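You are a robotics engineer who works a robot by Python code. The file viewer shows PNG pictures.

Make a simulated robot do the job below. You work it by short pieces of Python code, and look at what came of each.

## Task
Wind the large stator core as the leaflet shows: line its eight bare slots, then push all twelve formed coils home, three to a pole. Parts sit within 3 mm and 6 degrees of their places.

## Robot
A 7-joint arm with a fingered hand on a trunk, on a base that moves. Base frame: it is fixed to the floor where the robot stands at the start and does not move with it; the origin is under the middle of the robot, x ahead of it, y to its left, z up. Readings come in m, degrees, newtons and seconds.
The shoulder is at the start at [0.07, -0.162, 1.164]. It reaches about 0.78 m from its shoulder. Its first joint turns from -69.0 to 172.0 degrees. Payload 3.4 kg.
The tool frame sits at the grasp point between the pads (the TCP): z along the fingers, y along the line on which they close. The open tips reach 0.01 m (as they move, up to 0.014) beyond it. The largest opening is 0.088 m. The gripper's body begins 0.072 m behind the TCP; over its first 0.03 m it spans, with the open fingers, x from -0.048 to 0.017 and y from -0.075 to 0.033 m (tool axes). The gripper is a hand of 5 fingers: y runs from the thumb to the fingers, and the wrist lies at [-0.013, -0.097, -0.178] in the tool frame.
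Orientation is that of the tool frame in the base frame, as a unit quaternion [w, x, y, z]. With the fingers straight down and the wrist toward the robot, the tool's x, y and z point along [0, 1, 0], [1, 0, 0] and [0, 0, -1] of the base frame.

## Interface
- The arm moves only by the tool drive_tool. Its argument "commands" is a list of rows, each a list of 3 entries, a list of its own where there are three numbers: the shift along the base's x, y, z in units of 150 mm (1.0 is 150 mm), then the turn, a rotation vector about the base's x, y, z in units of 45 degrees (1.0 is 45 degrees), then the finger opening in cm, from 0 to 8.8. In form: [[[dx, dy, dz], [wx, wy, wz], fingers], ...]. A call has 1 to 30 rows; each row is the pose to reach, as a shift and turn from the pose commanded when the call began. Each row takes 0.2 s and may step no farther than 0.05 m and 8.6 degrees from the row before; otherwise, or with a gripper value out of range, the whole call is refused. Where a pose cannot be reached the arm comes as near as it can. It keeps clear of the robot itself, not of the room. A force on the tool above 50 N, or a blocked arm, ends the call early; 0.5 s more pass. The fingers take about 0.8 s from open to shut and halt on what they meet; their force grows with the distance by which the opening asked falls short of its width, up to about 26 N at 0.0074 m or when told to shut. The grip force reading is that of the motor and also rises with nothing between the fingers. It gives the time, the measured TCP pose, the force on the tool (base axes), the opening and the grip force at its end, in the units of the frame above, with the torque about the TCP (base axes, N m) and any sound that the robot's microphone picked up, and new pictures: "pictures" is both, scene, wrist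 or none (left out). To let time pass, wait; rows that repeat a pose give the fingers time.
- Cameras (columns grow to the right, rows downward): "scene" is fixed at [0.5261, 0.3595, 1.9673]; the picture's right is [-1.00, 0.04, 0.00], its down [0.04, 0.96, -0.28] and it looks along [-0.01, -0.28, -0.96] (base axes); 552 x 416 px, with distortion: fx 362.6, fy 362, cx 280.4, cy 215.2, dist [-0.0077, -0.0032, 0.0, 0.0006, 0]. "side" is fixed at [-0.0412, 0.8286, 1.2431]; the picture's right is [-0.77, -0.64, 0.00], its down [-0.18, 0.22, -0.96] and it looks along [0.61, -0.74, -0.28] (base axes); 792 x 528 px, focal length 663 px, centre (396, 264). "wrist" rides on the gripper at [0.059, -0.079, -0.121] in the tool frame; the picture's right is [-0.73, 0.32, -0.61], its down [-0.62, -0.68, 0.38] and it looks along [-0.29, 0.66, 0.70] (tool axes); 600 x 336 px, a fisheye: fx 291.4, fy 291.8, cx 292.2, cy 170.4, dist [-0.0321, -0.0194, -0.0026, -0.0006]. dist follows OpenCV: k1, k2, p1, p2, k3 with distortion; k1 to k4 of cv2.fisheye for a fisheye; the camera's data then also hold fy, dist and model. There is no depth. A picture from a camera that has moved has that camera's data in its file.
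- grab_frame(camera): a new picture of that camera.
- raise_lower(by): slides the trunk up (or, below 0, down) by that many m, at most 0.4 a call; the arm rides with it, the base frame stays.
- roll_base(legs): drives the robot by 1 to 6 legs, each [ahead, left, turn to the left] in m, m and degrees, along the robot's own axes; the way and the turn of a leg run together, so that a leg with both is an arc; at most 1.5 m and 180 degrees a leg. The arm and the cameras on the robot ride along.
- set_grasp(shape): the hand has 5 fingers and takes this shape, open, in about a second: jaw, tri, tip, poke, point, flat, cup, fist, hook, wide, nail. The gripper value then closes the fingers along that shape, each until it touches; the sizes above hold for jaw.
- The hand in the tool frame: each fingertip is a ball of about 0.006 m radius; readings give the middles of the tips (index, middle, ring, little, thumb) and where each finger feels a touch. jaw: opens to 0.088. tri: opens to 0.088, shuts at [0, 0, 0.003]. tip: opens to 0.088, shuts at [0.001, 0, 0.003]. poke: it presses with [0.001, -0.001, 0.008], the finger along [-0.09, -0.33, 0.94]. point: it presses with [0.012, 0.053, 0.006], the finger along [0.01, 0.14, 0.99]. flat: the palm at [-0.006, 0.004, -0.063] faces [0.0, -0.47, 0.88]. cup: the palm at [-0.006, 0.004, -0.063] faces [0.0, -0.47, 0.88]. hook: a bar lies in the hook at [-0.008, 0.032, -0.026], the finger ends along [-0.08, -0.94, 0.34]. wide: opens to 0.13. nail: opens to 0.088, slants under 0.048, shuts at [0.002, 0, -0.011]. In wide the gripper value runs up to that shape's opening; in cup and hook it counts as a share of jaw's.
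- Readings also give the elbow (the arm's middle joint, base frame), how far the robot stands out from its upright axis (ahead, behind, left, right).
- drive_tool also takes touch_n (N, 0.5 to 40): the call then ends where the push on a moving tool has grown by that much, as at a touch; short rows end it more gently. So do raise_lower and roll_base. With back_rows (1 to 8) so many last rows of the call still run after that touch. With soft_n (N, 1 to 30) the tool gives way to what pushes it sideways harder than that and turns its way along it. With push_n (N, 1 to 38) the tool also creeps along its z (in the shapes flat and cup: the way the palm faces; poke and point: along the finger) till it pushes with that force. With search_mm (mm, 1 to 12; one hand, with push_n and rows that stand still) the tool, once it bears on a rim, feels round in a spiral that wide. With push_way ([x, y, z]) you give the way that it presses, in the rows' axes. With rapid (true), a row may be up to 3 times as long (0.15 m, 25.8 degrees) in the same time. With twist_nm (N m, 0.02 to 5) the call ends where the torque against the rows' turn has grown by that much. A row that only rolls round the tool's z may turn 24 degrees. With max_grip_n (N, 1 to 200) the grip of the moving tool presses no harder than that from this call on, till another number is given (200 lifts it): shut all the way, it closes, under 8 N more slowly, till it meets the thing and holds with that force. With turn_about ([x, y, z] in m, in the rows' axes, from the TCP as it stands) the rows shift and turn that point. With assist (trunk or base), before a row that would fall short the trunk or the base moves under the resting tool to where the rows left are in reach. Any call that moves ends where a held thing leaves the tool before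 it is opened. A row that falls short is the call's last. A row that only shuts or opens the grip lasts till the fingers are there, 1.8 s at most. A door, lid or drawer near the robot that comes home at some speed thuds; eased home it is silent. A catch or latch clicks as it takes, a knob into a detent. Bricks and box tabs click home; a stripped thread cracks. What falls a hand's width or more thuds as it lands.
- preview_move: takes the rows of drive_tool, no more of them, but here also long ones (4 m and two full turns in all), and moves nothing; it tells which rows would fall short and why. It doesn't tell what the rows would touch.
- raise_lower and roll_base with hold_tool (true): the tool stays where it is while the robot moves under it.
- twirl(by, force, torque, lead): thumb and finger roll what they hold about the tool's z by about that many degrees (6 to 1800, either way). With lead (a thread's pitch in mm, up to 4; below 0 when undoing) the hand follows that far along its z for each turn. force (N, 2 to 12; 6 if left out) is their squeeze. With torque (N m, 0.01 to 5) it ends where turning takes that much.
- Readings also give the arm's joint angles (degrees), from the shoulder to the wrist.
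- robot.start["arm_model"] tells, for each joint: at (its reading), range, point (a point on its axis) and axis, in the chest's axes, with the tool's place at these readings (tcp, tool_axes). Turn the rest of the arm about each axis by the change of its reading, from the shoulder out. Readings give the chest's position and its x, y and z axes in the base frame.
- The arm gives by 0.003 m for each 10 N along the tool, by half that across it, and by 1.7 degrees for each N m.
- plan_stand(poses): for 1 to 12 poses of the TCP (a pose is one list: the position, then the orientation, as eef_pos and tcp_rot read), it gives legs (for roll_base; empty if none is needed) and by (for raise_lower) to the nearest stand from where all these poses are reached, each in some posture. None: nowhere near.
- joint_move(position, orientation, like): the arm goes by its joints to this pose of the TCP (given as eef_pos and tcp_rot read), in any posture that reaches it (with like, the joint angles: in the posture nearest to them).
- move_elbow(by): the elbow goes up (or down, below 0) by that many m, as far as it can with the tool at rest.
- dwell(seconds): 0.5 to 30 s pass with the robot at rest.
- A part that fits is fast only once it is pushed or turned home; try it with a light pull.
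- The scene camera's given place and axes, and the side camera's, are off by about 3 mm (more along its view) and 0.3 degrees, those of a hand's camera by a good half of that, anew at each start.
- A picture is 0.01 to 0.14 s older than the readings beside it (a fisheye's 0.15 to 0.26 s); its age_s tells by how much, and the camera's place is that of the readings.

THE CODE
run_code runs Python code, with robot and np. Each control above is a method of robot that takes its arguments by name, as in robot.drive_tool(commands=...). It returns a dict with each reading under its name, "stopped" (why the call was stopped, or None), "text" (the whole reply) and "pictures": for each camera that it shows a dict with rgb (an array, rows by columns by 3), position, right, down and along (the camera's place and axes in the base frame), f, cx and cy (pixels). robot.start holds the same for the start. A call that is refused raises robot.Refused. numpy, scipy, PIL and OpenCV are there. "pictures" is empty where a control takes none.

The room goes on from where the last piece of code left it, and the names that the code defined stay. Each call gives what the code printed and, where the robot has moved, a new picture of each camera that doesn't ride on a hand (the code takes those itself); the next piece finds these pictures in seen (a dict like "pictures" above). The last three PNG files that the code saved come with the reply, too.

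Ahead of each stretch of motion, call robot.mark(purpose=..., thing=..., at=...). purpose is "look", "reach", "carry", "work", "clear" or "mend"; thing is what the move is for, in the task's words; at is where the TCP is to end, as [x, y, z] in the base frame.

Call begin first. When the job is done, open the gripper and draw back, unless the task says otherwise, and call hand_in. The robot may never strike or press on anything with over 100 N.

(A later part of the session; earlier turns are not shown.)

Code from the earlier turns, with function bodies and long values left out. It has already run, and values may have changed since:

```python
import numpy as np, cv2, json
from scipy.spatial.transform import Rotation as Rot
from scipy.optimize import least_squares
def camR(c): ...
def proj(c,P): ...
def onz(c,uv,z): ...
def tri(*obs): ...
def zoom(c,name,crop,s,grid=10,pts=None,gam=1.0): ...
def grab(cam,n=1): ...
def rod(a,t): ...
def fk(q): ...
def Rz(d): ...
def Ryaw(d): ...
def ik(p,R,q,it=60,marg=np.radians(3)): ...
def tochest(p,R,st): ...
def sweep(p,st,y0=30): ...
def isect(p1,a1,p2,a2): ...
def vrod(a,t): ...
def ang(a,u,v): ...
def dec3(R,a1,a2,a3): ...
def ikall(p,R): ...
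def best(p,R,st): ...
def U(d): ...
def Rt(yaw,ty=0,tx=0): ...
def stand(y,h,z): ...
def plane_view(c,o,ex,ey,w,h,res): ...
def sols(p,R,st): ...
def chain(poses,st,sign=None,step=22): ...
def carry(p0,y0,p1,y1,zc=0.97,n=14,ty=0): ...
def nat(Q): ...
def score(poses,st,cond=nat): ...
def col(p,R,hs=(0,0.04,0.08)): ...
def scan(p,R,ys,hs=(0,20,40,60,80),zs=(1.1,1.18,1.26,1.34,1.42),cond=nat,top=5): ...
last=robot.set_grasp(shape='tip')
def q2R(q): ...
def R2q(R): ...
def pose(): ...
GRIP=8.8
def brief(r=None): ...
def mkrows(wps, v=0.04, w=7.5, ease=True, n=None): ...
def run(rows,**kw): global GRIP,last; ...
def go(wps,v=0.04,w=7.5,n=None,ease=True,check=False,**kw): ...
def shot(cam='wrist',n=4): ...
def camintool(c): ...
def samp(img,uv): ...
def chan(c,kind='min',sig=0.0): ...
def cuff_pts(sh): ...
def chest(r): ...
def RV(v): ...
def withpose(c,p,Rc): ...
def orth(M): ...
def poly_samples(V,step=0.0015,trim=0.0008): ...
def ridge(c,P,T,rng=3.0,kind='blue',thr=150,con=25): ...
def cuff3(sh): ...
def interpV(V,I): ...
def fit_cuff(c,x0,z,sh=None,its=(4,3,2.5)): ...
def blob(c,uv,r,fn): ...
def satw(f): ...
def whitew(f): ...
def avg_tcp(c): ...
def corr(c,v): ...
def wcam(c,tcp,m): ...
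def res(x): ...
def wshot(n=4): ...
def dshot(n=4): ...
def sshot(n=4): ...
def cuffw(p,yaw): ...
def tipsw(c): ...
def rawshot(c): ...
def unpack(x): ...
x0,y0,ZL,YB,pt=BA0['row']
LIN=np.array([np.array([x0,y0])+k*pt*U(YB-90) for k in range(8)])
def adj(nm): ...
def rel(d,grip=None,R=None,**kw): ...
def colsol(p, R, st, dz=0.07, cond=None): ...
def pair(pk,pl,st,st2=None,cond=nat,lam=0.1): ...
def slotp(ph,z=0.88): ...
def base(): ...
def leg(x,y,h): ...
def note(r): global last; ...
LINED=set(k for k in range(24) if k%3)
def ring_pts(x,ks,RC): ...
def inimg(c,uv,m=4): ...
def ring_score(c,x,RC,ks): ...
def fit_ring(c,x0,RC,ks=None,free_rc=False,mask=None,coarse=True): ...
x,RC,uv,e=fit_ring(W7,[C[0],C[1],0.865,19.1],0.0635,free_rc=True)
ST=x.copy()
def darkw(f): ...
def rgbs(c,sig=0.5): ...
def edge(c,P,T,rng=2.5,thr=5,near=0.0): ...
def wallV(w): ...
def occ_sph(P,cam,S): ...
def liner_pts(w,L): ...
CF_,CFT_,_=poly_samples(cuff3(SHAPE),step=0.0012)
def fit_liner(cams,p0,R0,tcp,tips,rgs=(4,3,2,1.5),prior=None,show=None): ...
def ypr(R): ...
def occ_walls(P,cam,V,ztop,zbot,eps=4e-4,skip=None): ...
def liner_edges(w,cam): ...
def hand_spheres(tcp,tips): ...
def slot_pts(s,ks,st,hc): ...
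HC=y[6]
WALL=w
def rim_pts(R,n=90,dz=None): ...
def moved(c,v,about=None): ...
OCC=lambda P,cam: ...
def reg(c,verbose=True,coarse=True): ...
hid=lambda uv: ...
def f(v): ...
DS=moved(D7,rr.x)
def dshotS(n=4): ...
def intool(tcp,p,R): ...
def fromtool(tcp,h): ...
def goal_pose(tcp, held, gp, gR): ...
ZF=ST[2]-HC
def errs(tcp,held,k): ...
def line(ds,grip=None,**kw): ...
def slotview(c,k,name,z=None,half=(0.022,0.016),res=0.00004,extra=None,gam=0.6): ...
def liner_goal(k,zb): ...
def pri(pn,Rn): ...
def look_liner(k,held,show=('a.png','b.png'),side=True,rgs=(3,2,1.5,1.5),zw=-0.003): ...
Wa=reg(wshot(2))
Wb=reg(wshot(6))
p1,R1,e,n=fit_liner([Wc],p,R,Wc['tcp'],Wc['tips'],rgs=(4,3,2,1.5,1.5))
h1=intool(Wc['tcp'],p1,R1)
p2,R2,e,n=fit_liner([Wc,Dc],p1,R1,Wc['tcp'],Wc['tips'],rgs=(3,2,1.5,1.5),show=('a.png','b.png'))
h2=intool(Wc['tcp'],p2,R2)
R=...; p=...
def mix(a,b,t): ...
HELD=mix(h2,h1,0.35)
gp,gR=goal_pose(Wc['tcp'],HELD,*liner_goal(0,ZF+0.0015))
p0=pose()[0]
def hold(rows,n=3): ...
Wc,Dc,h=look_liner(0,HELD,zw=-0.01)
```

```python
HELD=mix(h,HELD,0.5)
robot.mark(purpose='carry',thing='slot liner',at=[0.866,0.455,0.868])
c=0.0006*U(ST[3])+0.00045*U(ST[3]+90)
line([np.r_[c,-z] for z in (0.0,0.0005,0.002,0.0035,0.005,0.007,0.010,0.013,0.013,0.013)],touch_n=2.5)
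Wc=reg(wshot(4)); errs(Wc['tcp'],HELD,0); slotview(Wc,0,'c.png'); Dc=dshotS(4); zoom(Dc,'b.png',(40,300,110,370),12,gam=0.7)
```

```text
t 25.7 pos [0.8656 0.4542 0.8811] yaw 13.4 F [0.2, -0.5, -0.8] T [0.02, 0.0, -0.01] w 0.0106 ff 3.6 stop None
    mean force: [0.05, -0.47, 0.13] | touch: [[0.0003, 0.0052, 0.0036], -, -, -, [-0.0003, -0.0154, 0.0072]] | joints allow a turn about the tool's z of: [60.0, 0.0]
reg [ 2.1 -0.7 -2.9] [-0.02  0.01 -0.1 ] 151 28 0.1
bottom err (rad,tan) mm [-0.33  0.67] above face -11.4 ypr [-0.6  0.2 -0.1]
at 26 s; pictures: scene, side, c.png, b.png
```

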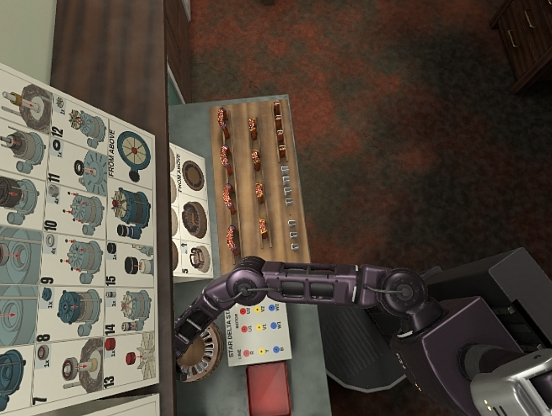

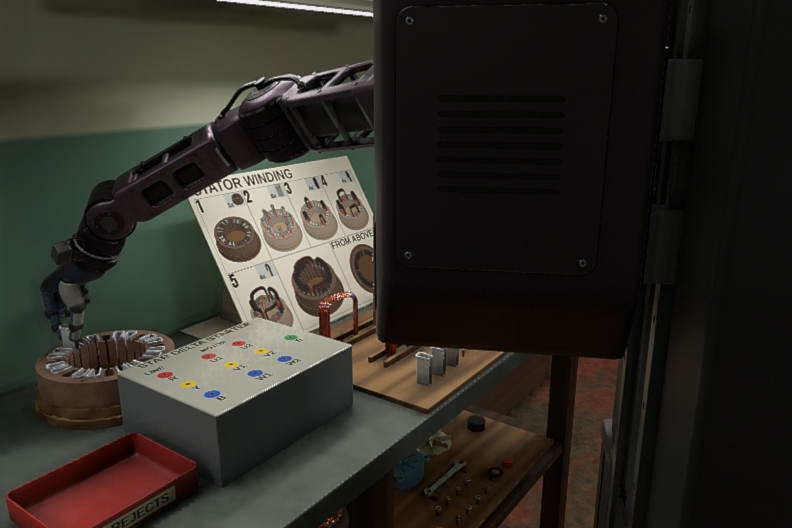

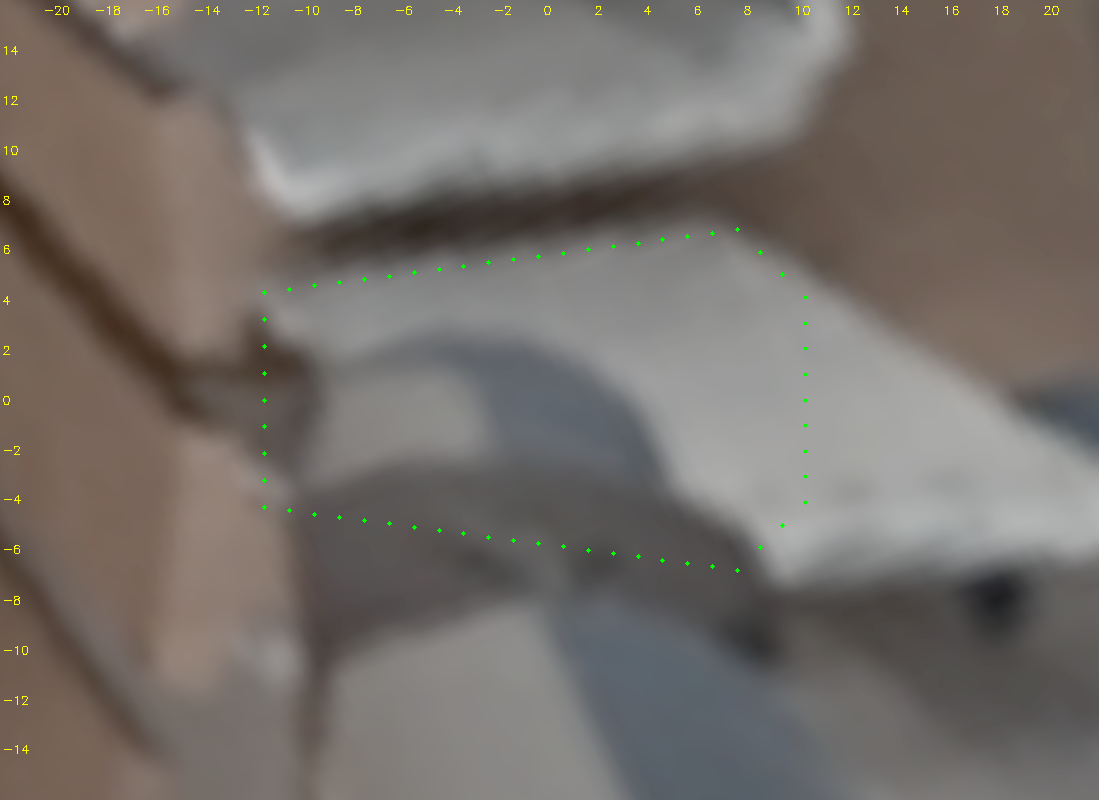

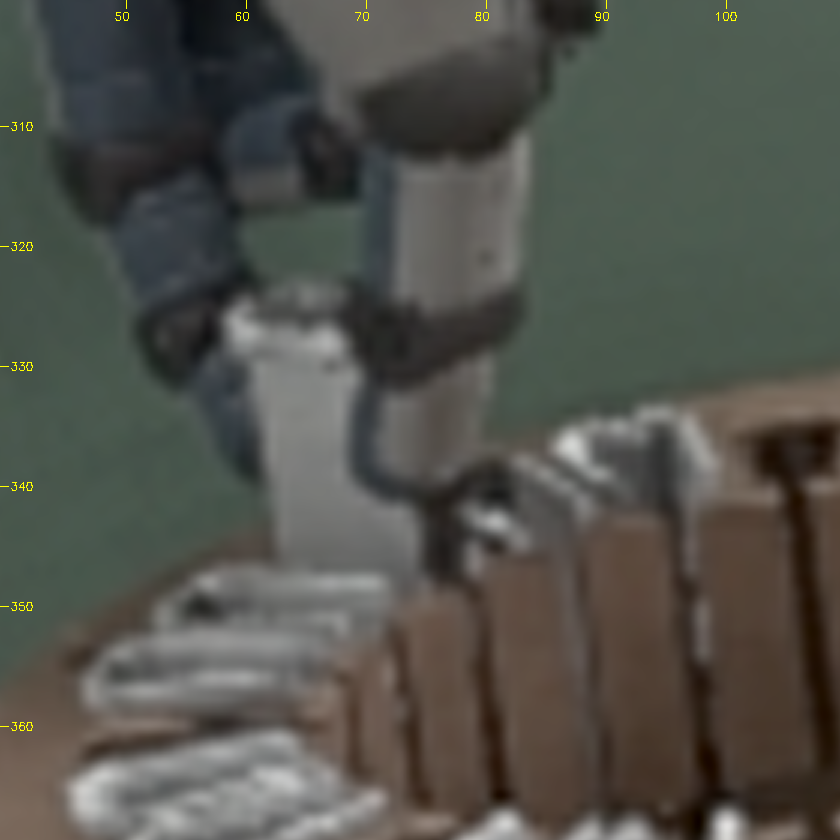

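```python
c=0.0002*U(ST[3])-0.0004*U(ST[3]+90)
line([np.r_[c,-z] for z in (0.0025,0.005,0.007)],touch_n=2.5)
robot.mark(purpose='clear',thing='slot liner',at=[0.866,0.455,0.90])
line([[0,0,0]]*3,grip=3.2)
Wc=reg(wshot(4)); zoom(Wc,'a.png',(180,150,340,300),7,gam=0.7); Dc=dshotS(4); zoom(Dc,'b.png',(40,300,110,370),12,gam=0.7)
```

```text
t 26.6 pos [0.8653 0.4542 0.8734] yaw 13.5 F [-0.3, -0.1, 0.3] T [0.01, 0.02, 0.03] w 0.0107 ff 3.2 stop None
    touch: [[-0.0007, 0.006, 0.0025], -, -, -, [-0.0002, -0.0142, 0.0071]] | joints allow a turn about the tool's z of: [60.0, 0.0]
t 28.1 pos [0.8657 0.454  0.8736] yaw 13.4 F [-0.2, 0.7, -0.3] T [0.0, -0.04, -0.01] w 0.0344 ff 0.2 stop None
    mean force: [-0.14, 0.08, -0.01] | joints allow a turn about the tool's z of: [60.0, 0.0]
reg [ 2.8 -0.8 -2.5] [-0.02 -0.07 -0.09] 132 28 0.18
at 28 s; pictures: scene, side, a.png, b.png
```

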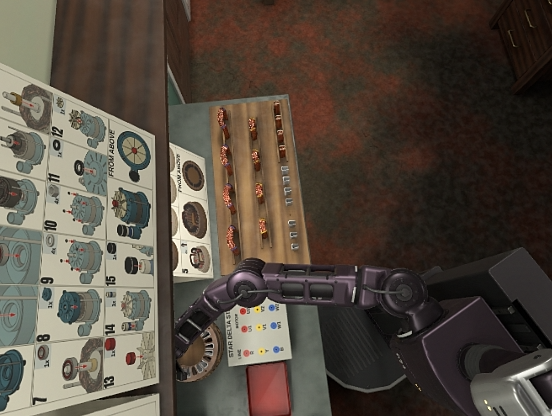

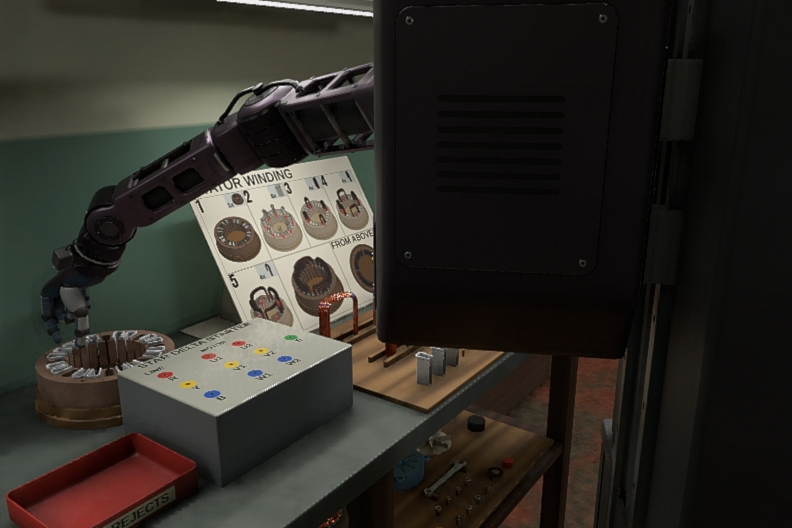

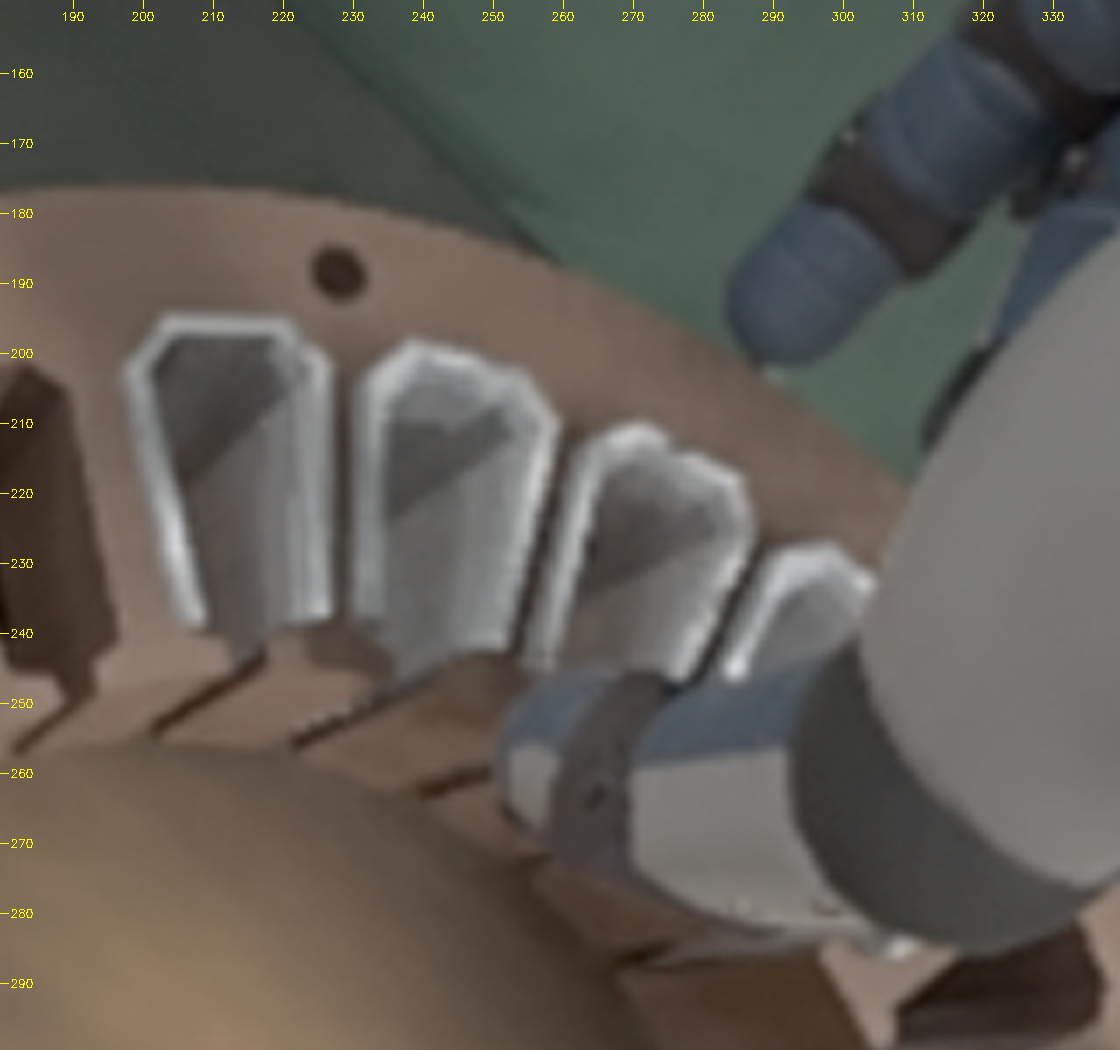

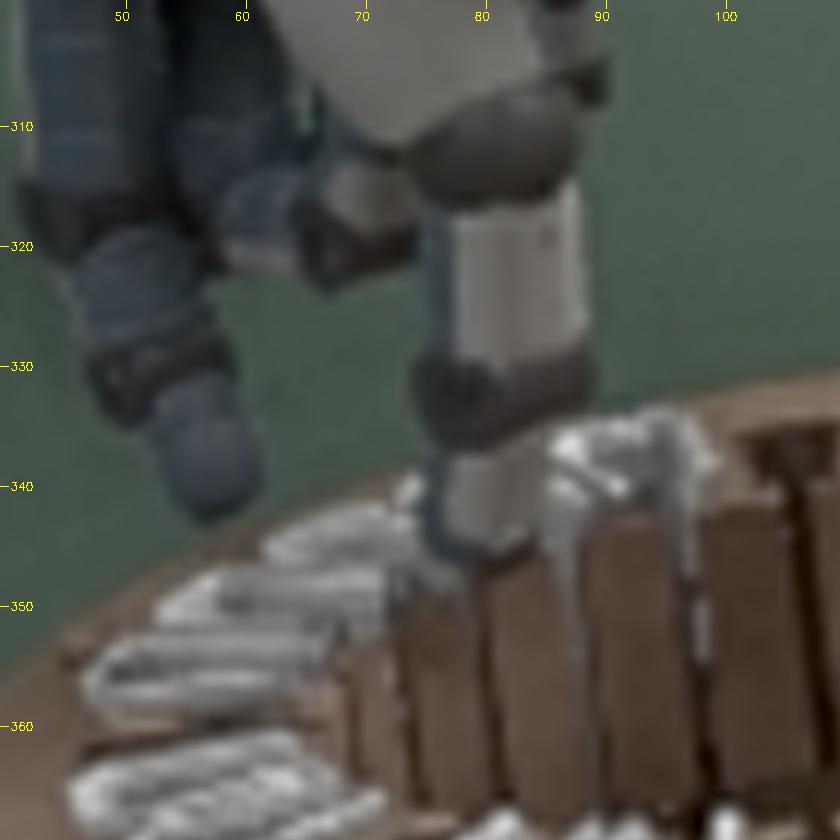

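```python
def seat(c,k):
    a=ST[3]+15*k; p0=np.r_[ST[:2]+RC*U(a),ST[2]]; x,ob,e=fit_cuff(c,[p0[0],p0[1],a],ST[2],its=(2.5,2,2))
    print('slot',k,'cuff offset mm (at ring height)',np.round((Rz(a)[:2,:2].T@(x[:2]-p0[:2]))*1000,2),'yaw',round(x[2]-a,1),len(ob[0]))
seat(Wc,0); LINED.add(0)
CAL=[]
def calrec(c): CAL.append((avg_tcp(rawshot(c)),c['position'].copy(),camR(c)))
calrec(Wb); calrec(Wc)
sft=-np.array([0.0023,-0.0009,-0.0023]); ST[:3]+=sft; ZF=ST[2]-HC; DS=withpose(DS,DS['position']+sft,camR(DS)); CAL=[(a,b+sft,c) for a,b,c in CAL]; C=ST[:2].copy(); RS=RC
print(ST,ZF,last['joint angles'])
def curstand(): b=base(); return (b[0],b[1],b[2],last['chest position'][2])
def pv(rows):
    pr=robot.preview_move(commands=rows); t=pr['text'].split('\nfingertips')[0]; print(len(rows),t); return t.startswith('every row is in reach')
p0,R0=pose()
for i in (0,):
    rows=mkrows([(p0+[0,0,0.03],None,None),(np.array([0.76,0.38,0.95]),Ryaw(30),None),(np.array([0.58,0.2,0.95]),Ryaw(75),None),(np.r_[LIN[i],0.90],Ryaw(94.5),2.8)],v=0.042)
    pv(rows)
for i,y in ((0,94.5),(1,94.5),(2,94.5),(4,-85.5),(7,-85.5)):
    r_=colsol(np.r_[LIN[i],0.85],Ryaw(y),curstand(),cond=nat)
    for sg in (-1,1):
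        m=np.where(r_[0][:,5]*sg>0,r_[2],-1); j=m.argmax(); print(i,sg,int(m[j]),np.round(r_[0][j]),r_[1][j])
```

```text
slot 0 cuff offset mm (at ring height) [-0.18  0.01] yaw -0.1 6
[ 0.7999  0.4315  0.8648 18.9653] 0.8616956421784643 [82.5, 41.1, -117.6, 53.3, 84.9, -29.5, 43.3]
15 every row is in reach
0 -1 20 [  66.  123. -110.  113.  137.  -50. -110.] [0.3008 0.0132 1.2736]
0 1 27 [ 18. 119. -89. 113.  -1.  39.  32.] [0.393  0.0529 1.3404]
1 -1 18 [  66.  123. -111.  104.  140.  -56. -117.] [0.2995 0.0128 1.2716]
1 1 28 [ 15. 118. -91. 104.   4.  47.  26.] [0.3998 0.0545 1.3374]
2 -1 16 [  67.  123. -112.   95.  143.  -63. -124.] [0.303  0.0122 1.267 ]
2 1 26 [ 24. 117. -98.  95.  -2.  54.  28.] [0.3856 0.043  1.3228]
4 -1 18 [  46.  122. -104.  124.   42.  -61.  146.] [0.3309 0.0266 1.316 ]
4 1 18 [  46.  122. -104.  124. -138.   61.  -34.] [0.3309 0.0266 1.316 ]
7 -1 25 [  27.  119. -103.   99.   50.  -31.  140.] [0.3733 0.0416 1.3302]
7 1 26 [  15.  118.  -98.   99. -133.   27.  -31.] [0.3978 0.0529 1.3357]
at 28 s; pictures: scene, side
```

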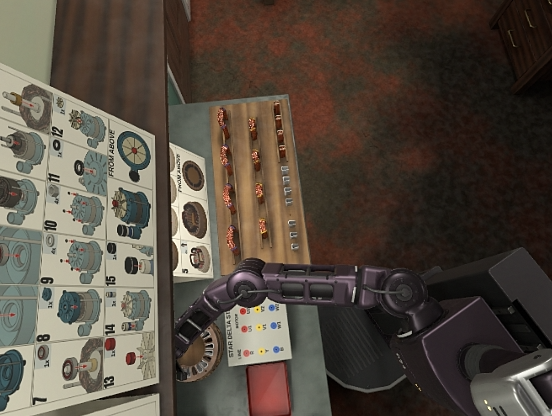

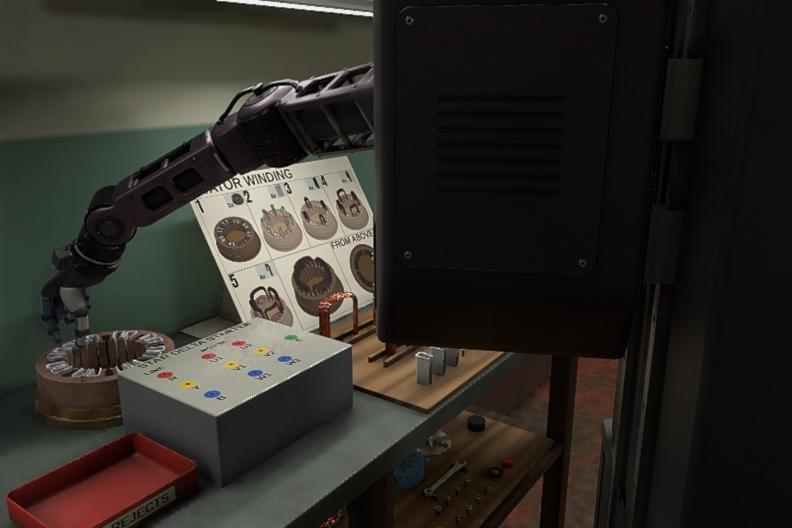

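```python
robot.mark(purpose='reach',thing='slot liner',at=[*map(float,LIN[0]),0.848])
wps=[(p0+[0,0,0.03],None,None),(np.array([0.76,0.38,0.95]),Ryaw(30),None),(np.array([0.58,0.2,0.95]),Ryaw(75),None),(np.r_[LIN[0]+[0.01,0],0.905],Ryaw(94.5),2.4),(np.r_[LIN[0],0.872],Ryaw(94.5),2.4)]
if pv(mkrows(wps+[(np.r_[LIN[0],0.846],None,None)],v=0.042)):
    run(hold(mkrows(wps,v=0.042),3)); print(last['joint angles'],last['elbow'])
    Wc=wshot(6); Dc=dshot(6)
    zoom(Wc,'a.png',(0,0,600,336),2.4,grid=40,gam=0.8,pts=proj(Wc,np.vstack([cuffw(np.r_[LIN[k],ZL],YB) for k in (0,1,2,4,5)])))
    zoom(Dc,'b.png',(385,320,465,400),11,pts=proj(Dc,tipsw(Wc)),gam=0.7)
```

```text
16 every row is in reach
t 32.6 pos [0.4723 0.1408 0.8714] yaw 94.4 F [0.1, -0.1, -0.2] T [-0.02, 0.0, 0.02] w 0.0242 ff 0.1 stop None
    mean force: [0.06, -0.13, -0.04] | joints allow a turn about the tool's z of: [60.0, -240.0]
[102.6, 129.7, -128.7, 107.5, 113.5, -65.1, -97.9] [0.2601, 0.0136, 1.1645]
at 33 s; pictures: scene, side, a.png, b.png
```

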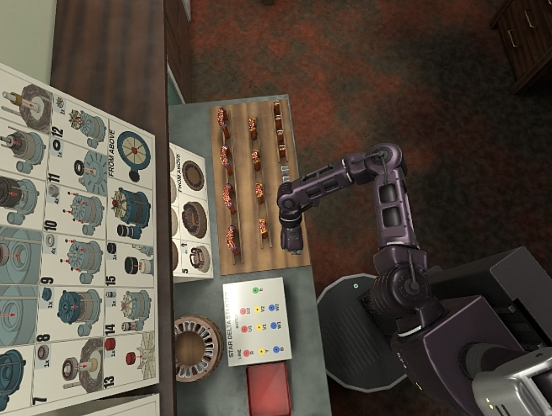

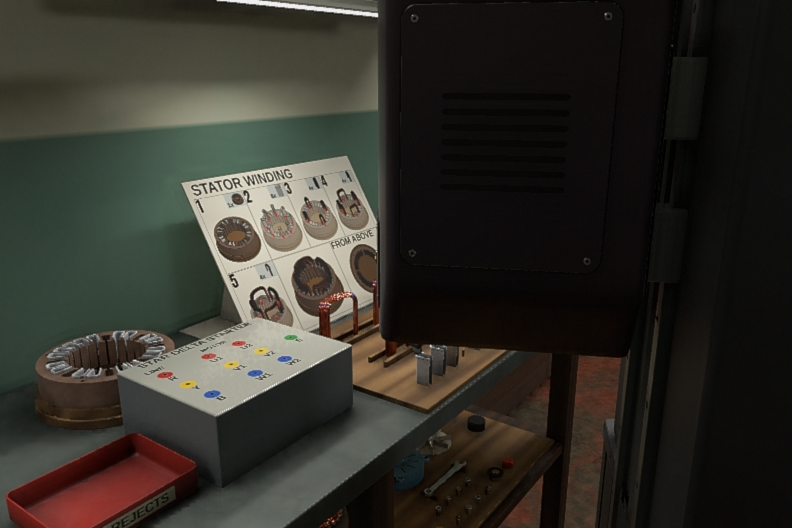

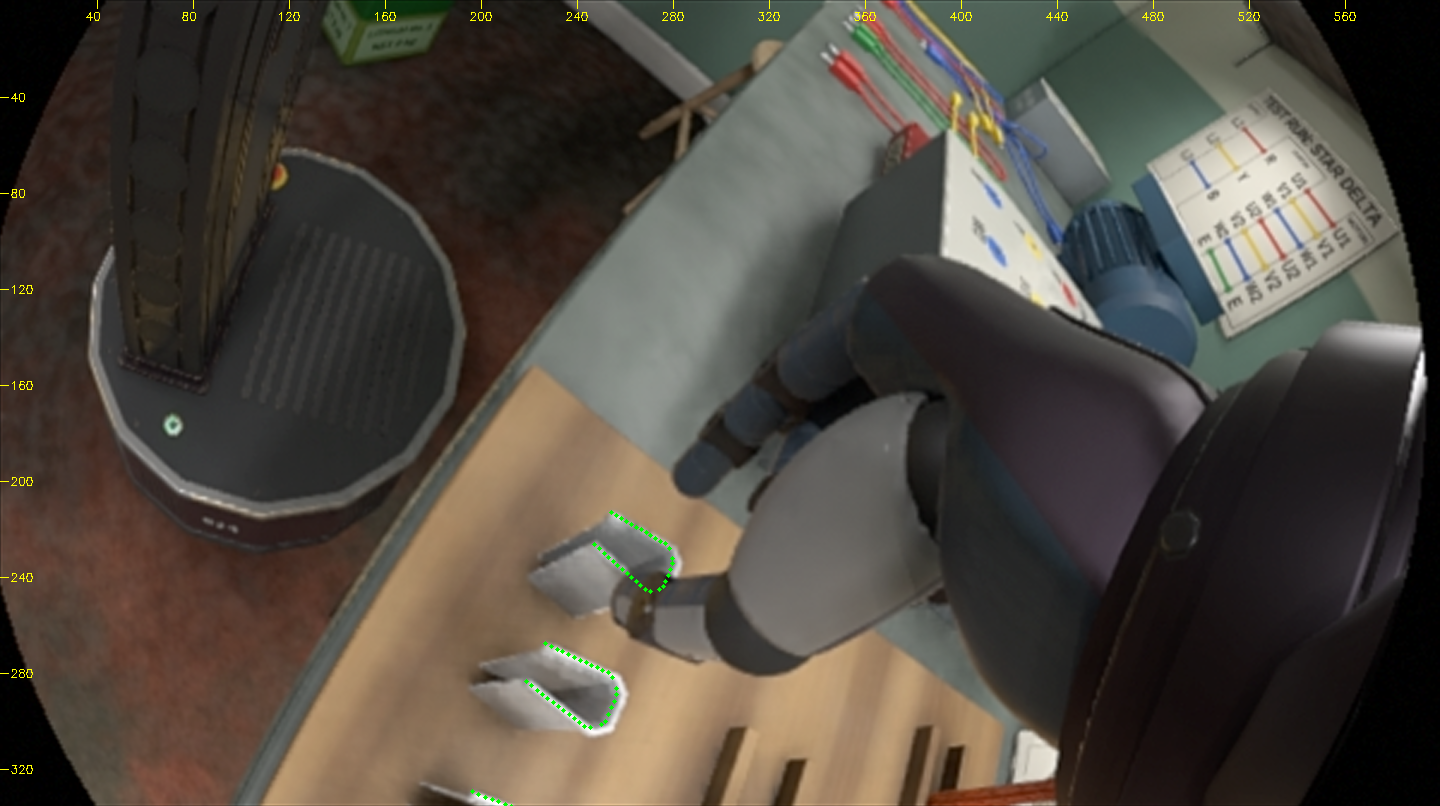

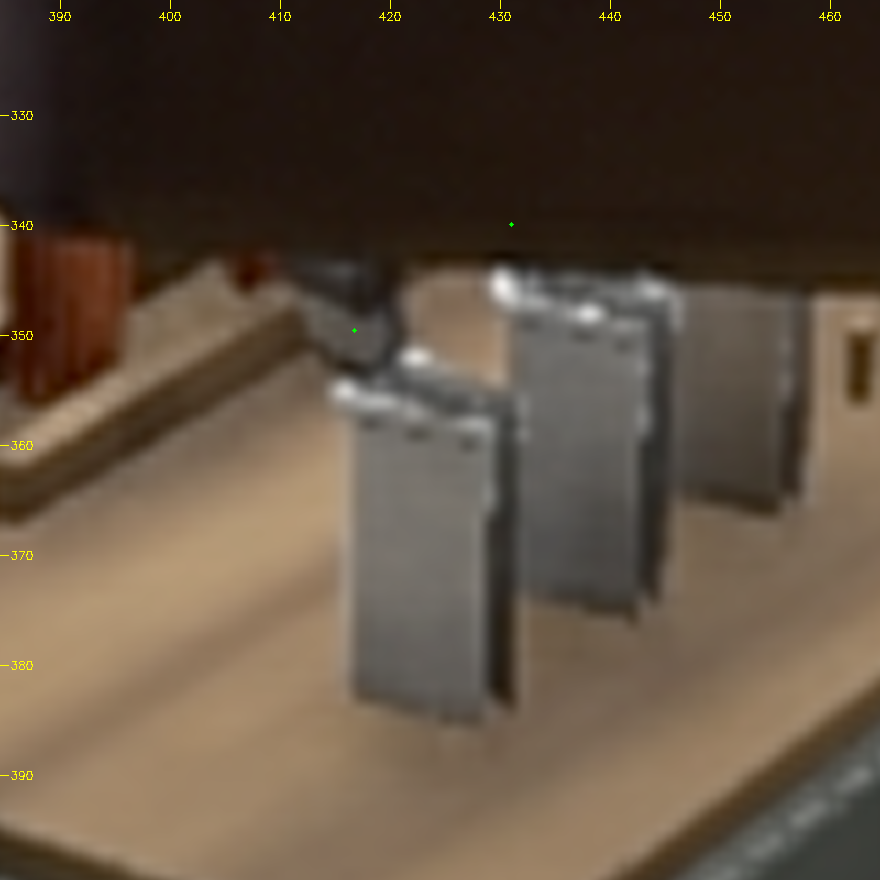

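```python
STAND=set([0,1,2,4,5,6,7]); RL=Rz(YB)
def reg_row(c,show=None):
    HS=hand_spheres(c['tcp'],c['tips'])*[1,1,1,1.25]; Pc=[];Tc=[];Pe=[];Te=[]
    for k in STAND:
        o=np.r_[LIN[k],ZL]
        if np.linalg.norm(o[:2]-c['tcp'][0][:2])>0.12: continue
        Pc.append(CF_@RL.T+o); Tc.append(CFT_@RL.T); P,T=liner_pts(WALL,liner_edges(WALL,RL.T@(c['position']-o))); Pe.append(P@RL.T+o); Te.append(T@RL.T)
    Pc,Tc,Pe,Te=map(np.vstack,(Pc,Tc,Pe,Te))
    ok=inimg(c,proj(c,Pc),8)&~occ_sph(Pc,c['position'],HS); Pc,Tc=Pc[ok],Tc[ok]; ok=inimg(c,proj(c,Pe),8)&~occ_sph(Pe,c['position'],HS); Pe,Te=Pe[ok],Te[ok]
    g=np.arange(-0.004,0.0041,0.0005); im=chan(c,'blue',1.0); v=np.zeros(6)
    b=max((samp(im,proj(c,Pc-[dx,dy,dz])).mean(),dx,dy,dz) for dx in g for dy in g for dz in (-0.001,0,0.001)); v[:3]=b[1:]
    for rg in (2.5,2,2):
        cc=moved(c,v); uv,n,ok=ridge(cc,Pc,Tc,rg+0.5,thr=100,con=15); u2,n2,ok2=edge(cc,Pe,Te,rg,thr=4,near=1)
        def f(v):
            cc=moved(c,v); return np.r_[((proj(cc,Pc[ok])-uv[ok])*n[ok]).sum(1),0.6*((proj(cc,Pe[ok2])-u2[ok2])*n2[ok2]).sum(1),v[3:]/0.002*0.6,v[:3]/0.0015*0.6]
        rr=least_squares(f,v,x_scale=[1e-3]*3+[3e-3]*3,loss='cauchy',f_scale=0.4); v=rr.x
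    print('row reg',np.round(v[:3]*1000,1),np.round(np.degrees(v[3:]),2),ok.sum(),ok2.sum(),round(np.median(np.abs(rr.fun)),2)); cc=moved(c,v)
    if show: zoom(cc,show,(130,130,340,336),5,pts=proj(cc,np.vstack([Pc,Pe])),gam=0.75)
    return cc
Wr=reg_row(Wc,'a.png'); p,R=Wr['tcp']; print(R.T@(np.r_[LIN[0],ZL]-p),last['fingertips'])
```

```text
row reg [-1.4  0.4 -0.7] [-0.03  0.01 -0.01] 64 115 0.18
[-0.0024 -0.001   0.0185] [[0.0001, 0.0185, 0.0039], [-0.0073, -0.0029, -0.0392], [-0.0206, -0.0064, -0.0473], [-0.0313, -0.007, -0.0523], [-0.0003, -0.0189, 0.0023]]
at 33 s; pictures: a.png
```

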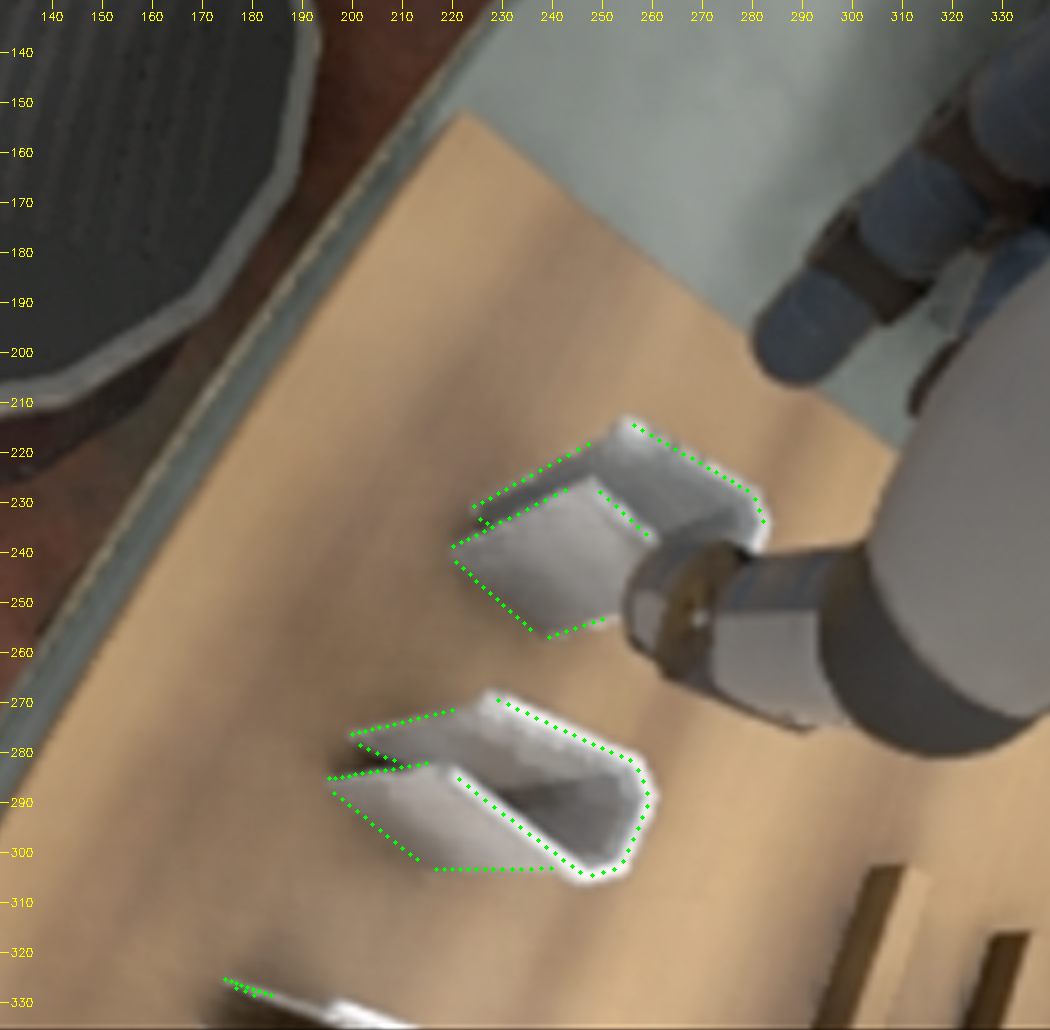

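```python
def pick_liner(Wr,k,g=4.0,dz=-0.005):
    p,R=Wr['tcp']; d=R@(R.T@(np.r_[LIN[k],ZL]-p)-[0,-0.0002,dz]); H=-d[2]
    ds=[np.r_[d[:2]*0.8,-0.25*H],np.r_[d[:2],-0.6*H],np.r_[d[:2],-0.88*H],d,d]
    rows=[[(x/0.15).tolist(),[0,0,0],gp] for x,gp in zip(ds,(GRIP,GRIP,GRIP,GRIP,GRIP))]+[[(d/0.15).tolist(),[0,0,0],0.0]]*2
    run(rows,max_grip_n=g); print(last['fingertips'][0],last['fingertips'][4])
pick_liner(Wr,0)
W8=wshot(6); zoom(W8,'a.png',(210,170,330,290),9,gam=0.7); zoom(dshot(4),'b.png',(385,320,465,400),11,gam=0.7)
```

```text
t 34.9 pos [0.4757 0.1411 0.85  ] yaw 94.4 F [0.3, 1.0, -0.1] T [0.0, 0.0, -0.03] w 0.0078 ff 3.7 stop None
    mean force: [-0.05, 0.08, 0.21] | touch: [[-0.0002, 0.0052, 0.0033], -, -, -, [0.0, -0.0085, 0.001]] | joints allow a turn about the tool's z of: [60.0, -110.0]
[0.001, 0.0083, 0.0038] [0.0004, -0.0124, 0.0019]
at 35 s; pictures: scene, side, a.png, b.png
```

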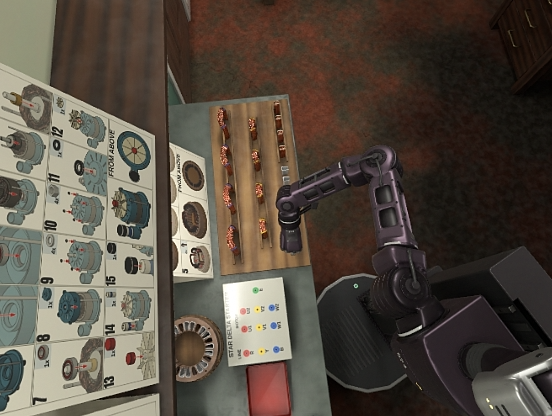

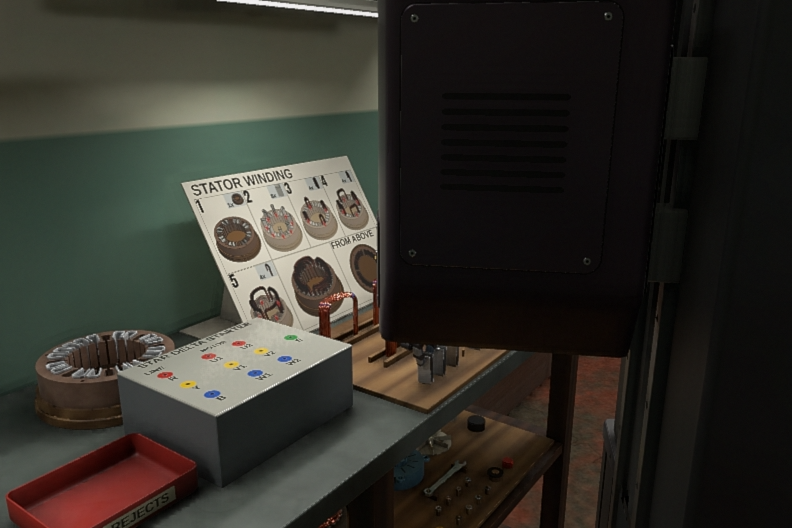

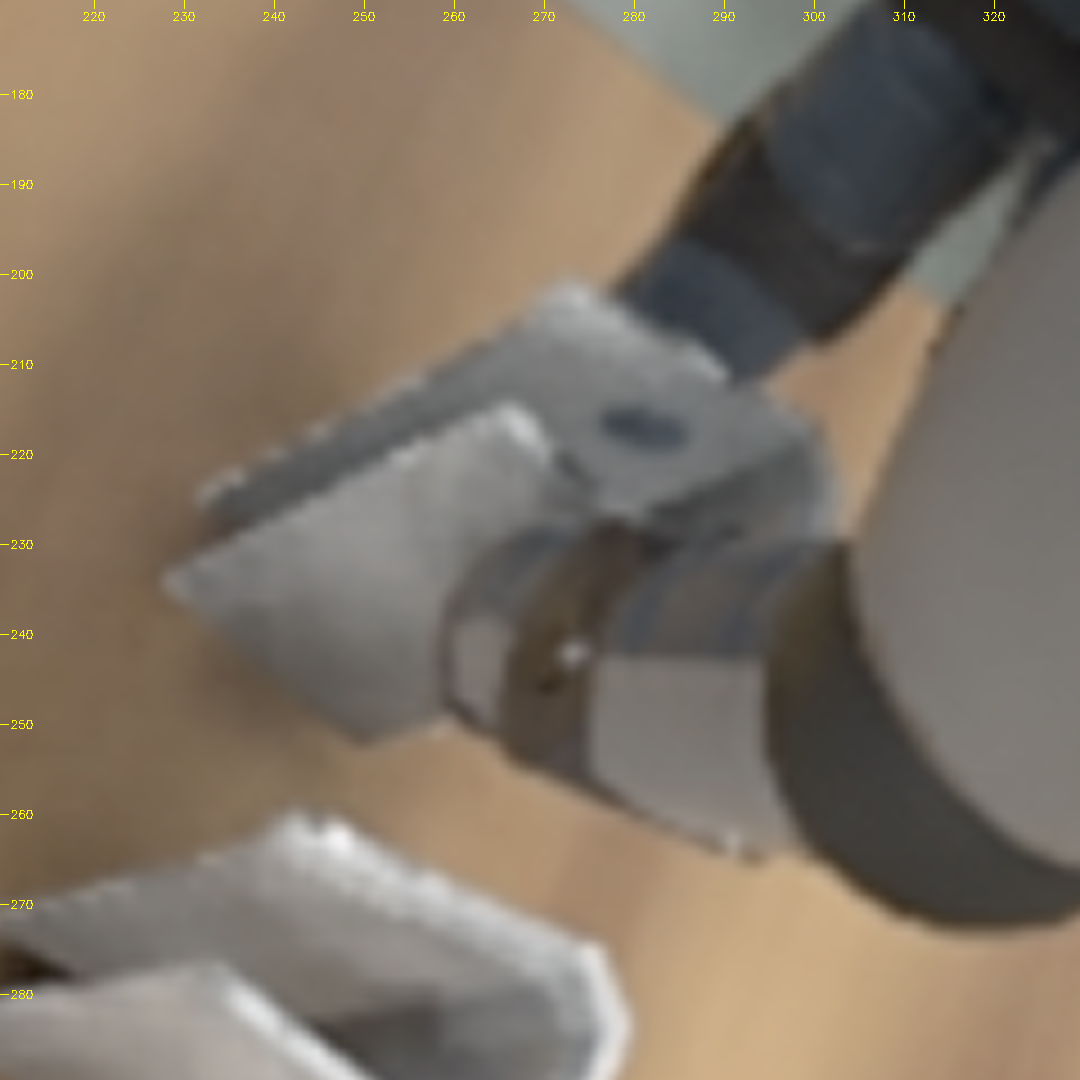

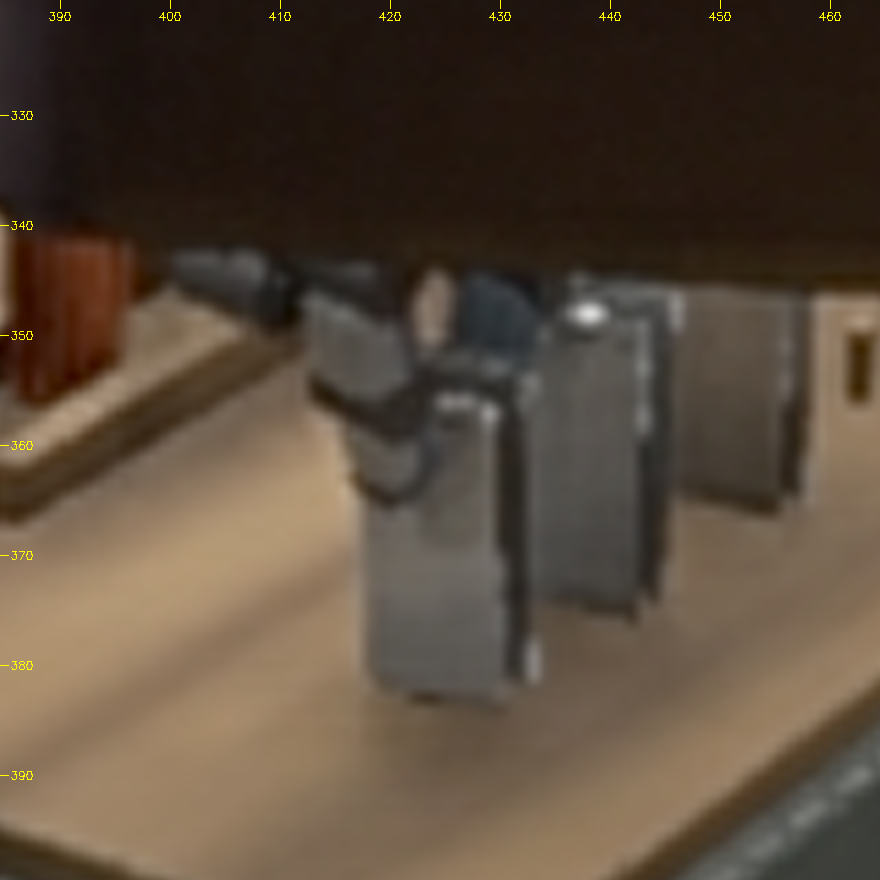

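```python
def held_from_wrist(c,g,show=None):
    tp,tR=c['tcp']; y=np.degrees(np.arctan2(tR[1,1],tR[0,1])); best=None
    for dy in (-0.003,-0.001):
      for tl in (-4,0,4):
        p0=tp+tR@[0,dy,-0.005]; R0=RV(np.radians(tl)*tR[:,0])@Rz(y-g)
        def pri(pn,Rn): return np.r_[(tR.T@(pn-tp)-[0,-0.002,-0.005])/0.0015,Rot.from_matrix(Rn@Rz(y-g).T).as_rotvec()/0.15]*0.4
        p,R,e,n=fit_liner([c],p0,R0,c['tcp'],c['tips'],rgs=(4,3,2,1.5),prior=pri)
        sc=e/np.sqrt(n[0])
        if best is None or sc<best[0]: best=(sc,p,R,e,n,pri)
    p,R,e,n=fit_liner([c],best[1],best[2],c['tcp'],c['tips'],rgs=(1.5,),prior=best[5],show=show)
    h=intool(c['tcp'],p,R); print('held',np.round(h[0]*1000,1),ypr(Rz(y-g).T@R),round(e,2),n); return h
STAND.discard(0)
HELD=held_from_wrist(W8,90,('a.png',))
def tool_for(held,gp,gR): Rn=gR@held[1].T; return gp-Rn@held[0],Rn
def yawof(R): return np.degrees(np.arctan2(R[1,1],R[0,1]))
K=21; gp,gR=tool_for(HELD,*liner_goal(K,ZF+0.012)); p0,R0=pose()
wps=[(p0+[0,0,0.035],None,None),(np.array([0.52,0.165,0.945]),Ryaw(88),None),(np.array([0.62,0.23,0.957]),Ryaw(80),None),(np.r_[gp[:2]-[0.04,0.03],0.952],gR,None),(np.r_[gp[:2],0.93],gR,None),(gp,gR,None)]
rows=mkrows(wps,v=0.036); print(gp,yawof(gR)); pv(mkrows(wps+[(gp-[0,0,0.045],None,None)],v=0.036))
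```

```text
held [-0.4 -2.2 -4.8] [-1.8 -4.   6.3] 0.16 [36, 4]
[0.8586 0.4047 0.9119] 65.75323434729418
18 would fall short: row 16, 17, 18 (row 16: the arm is stretched; short by 0.009 m and 0.0 degrees; the last pose is in reach with the trunk moved by -0.1 m; with assist the robot looks for a place from which the rows are in reach)
at 35 s; pictures: scene, side, a.png
```

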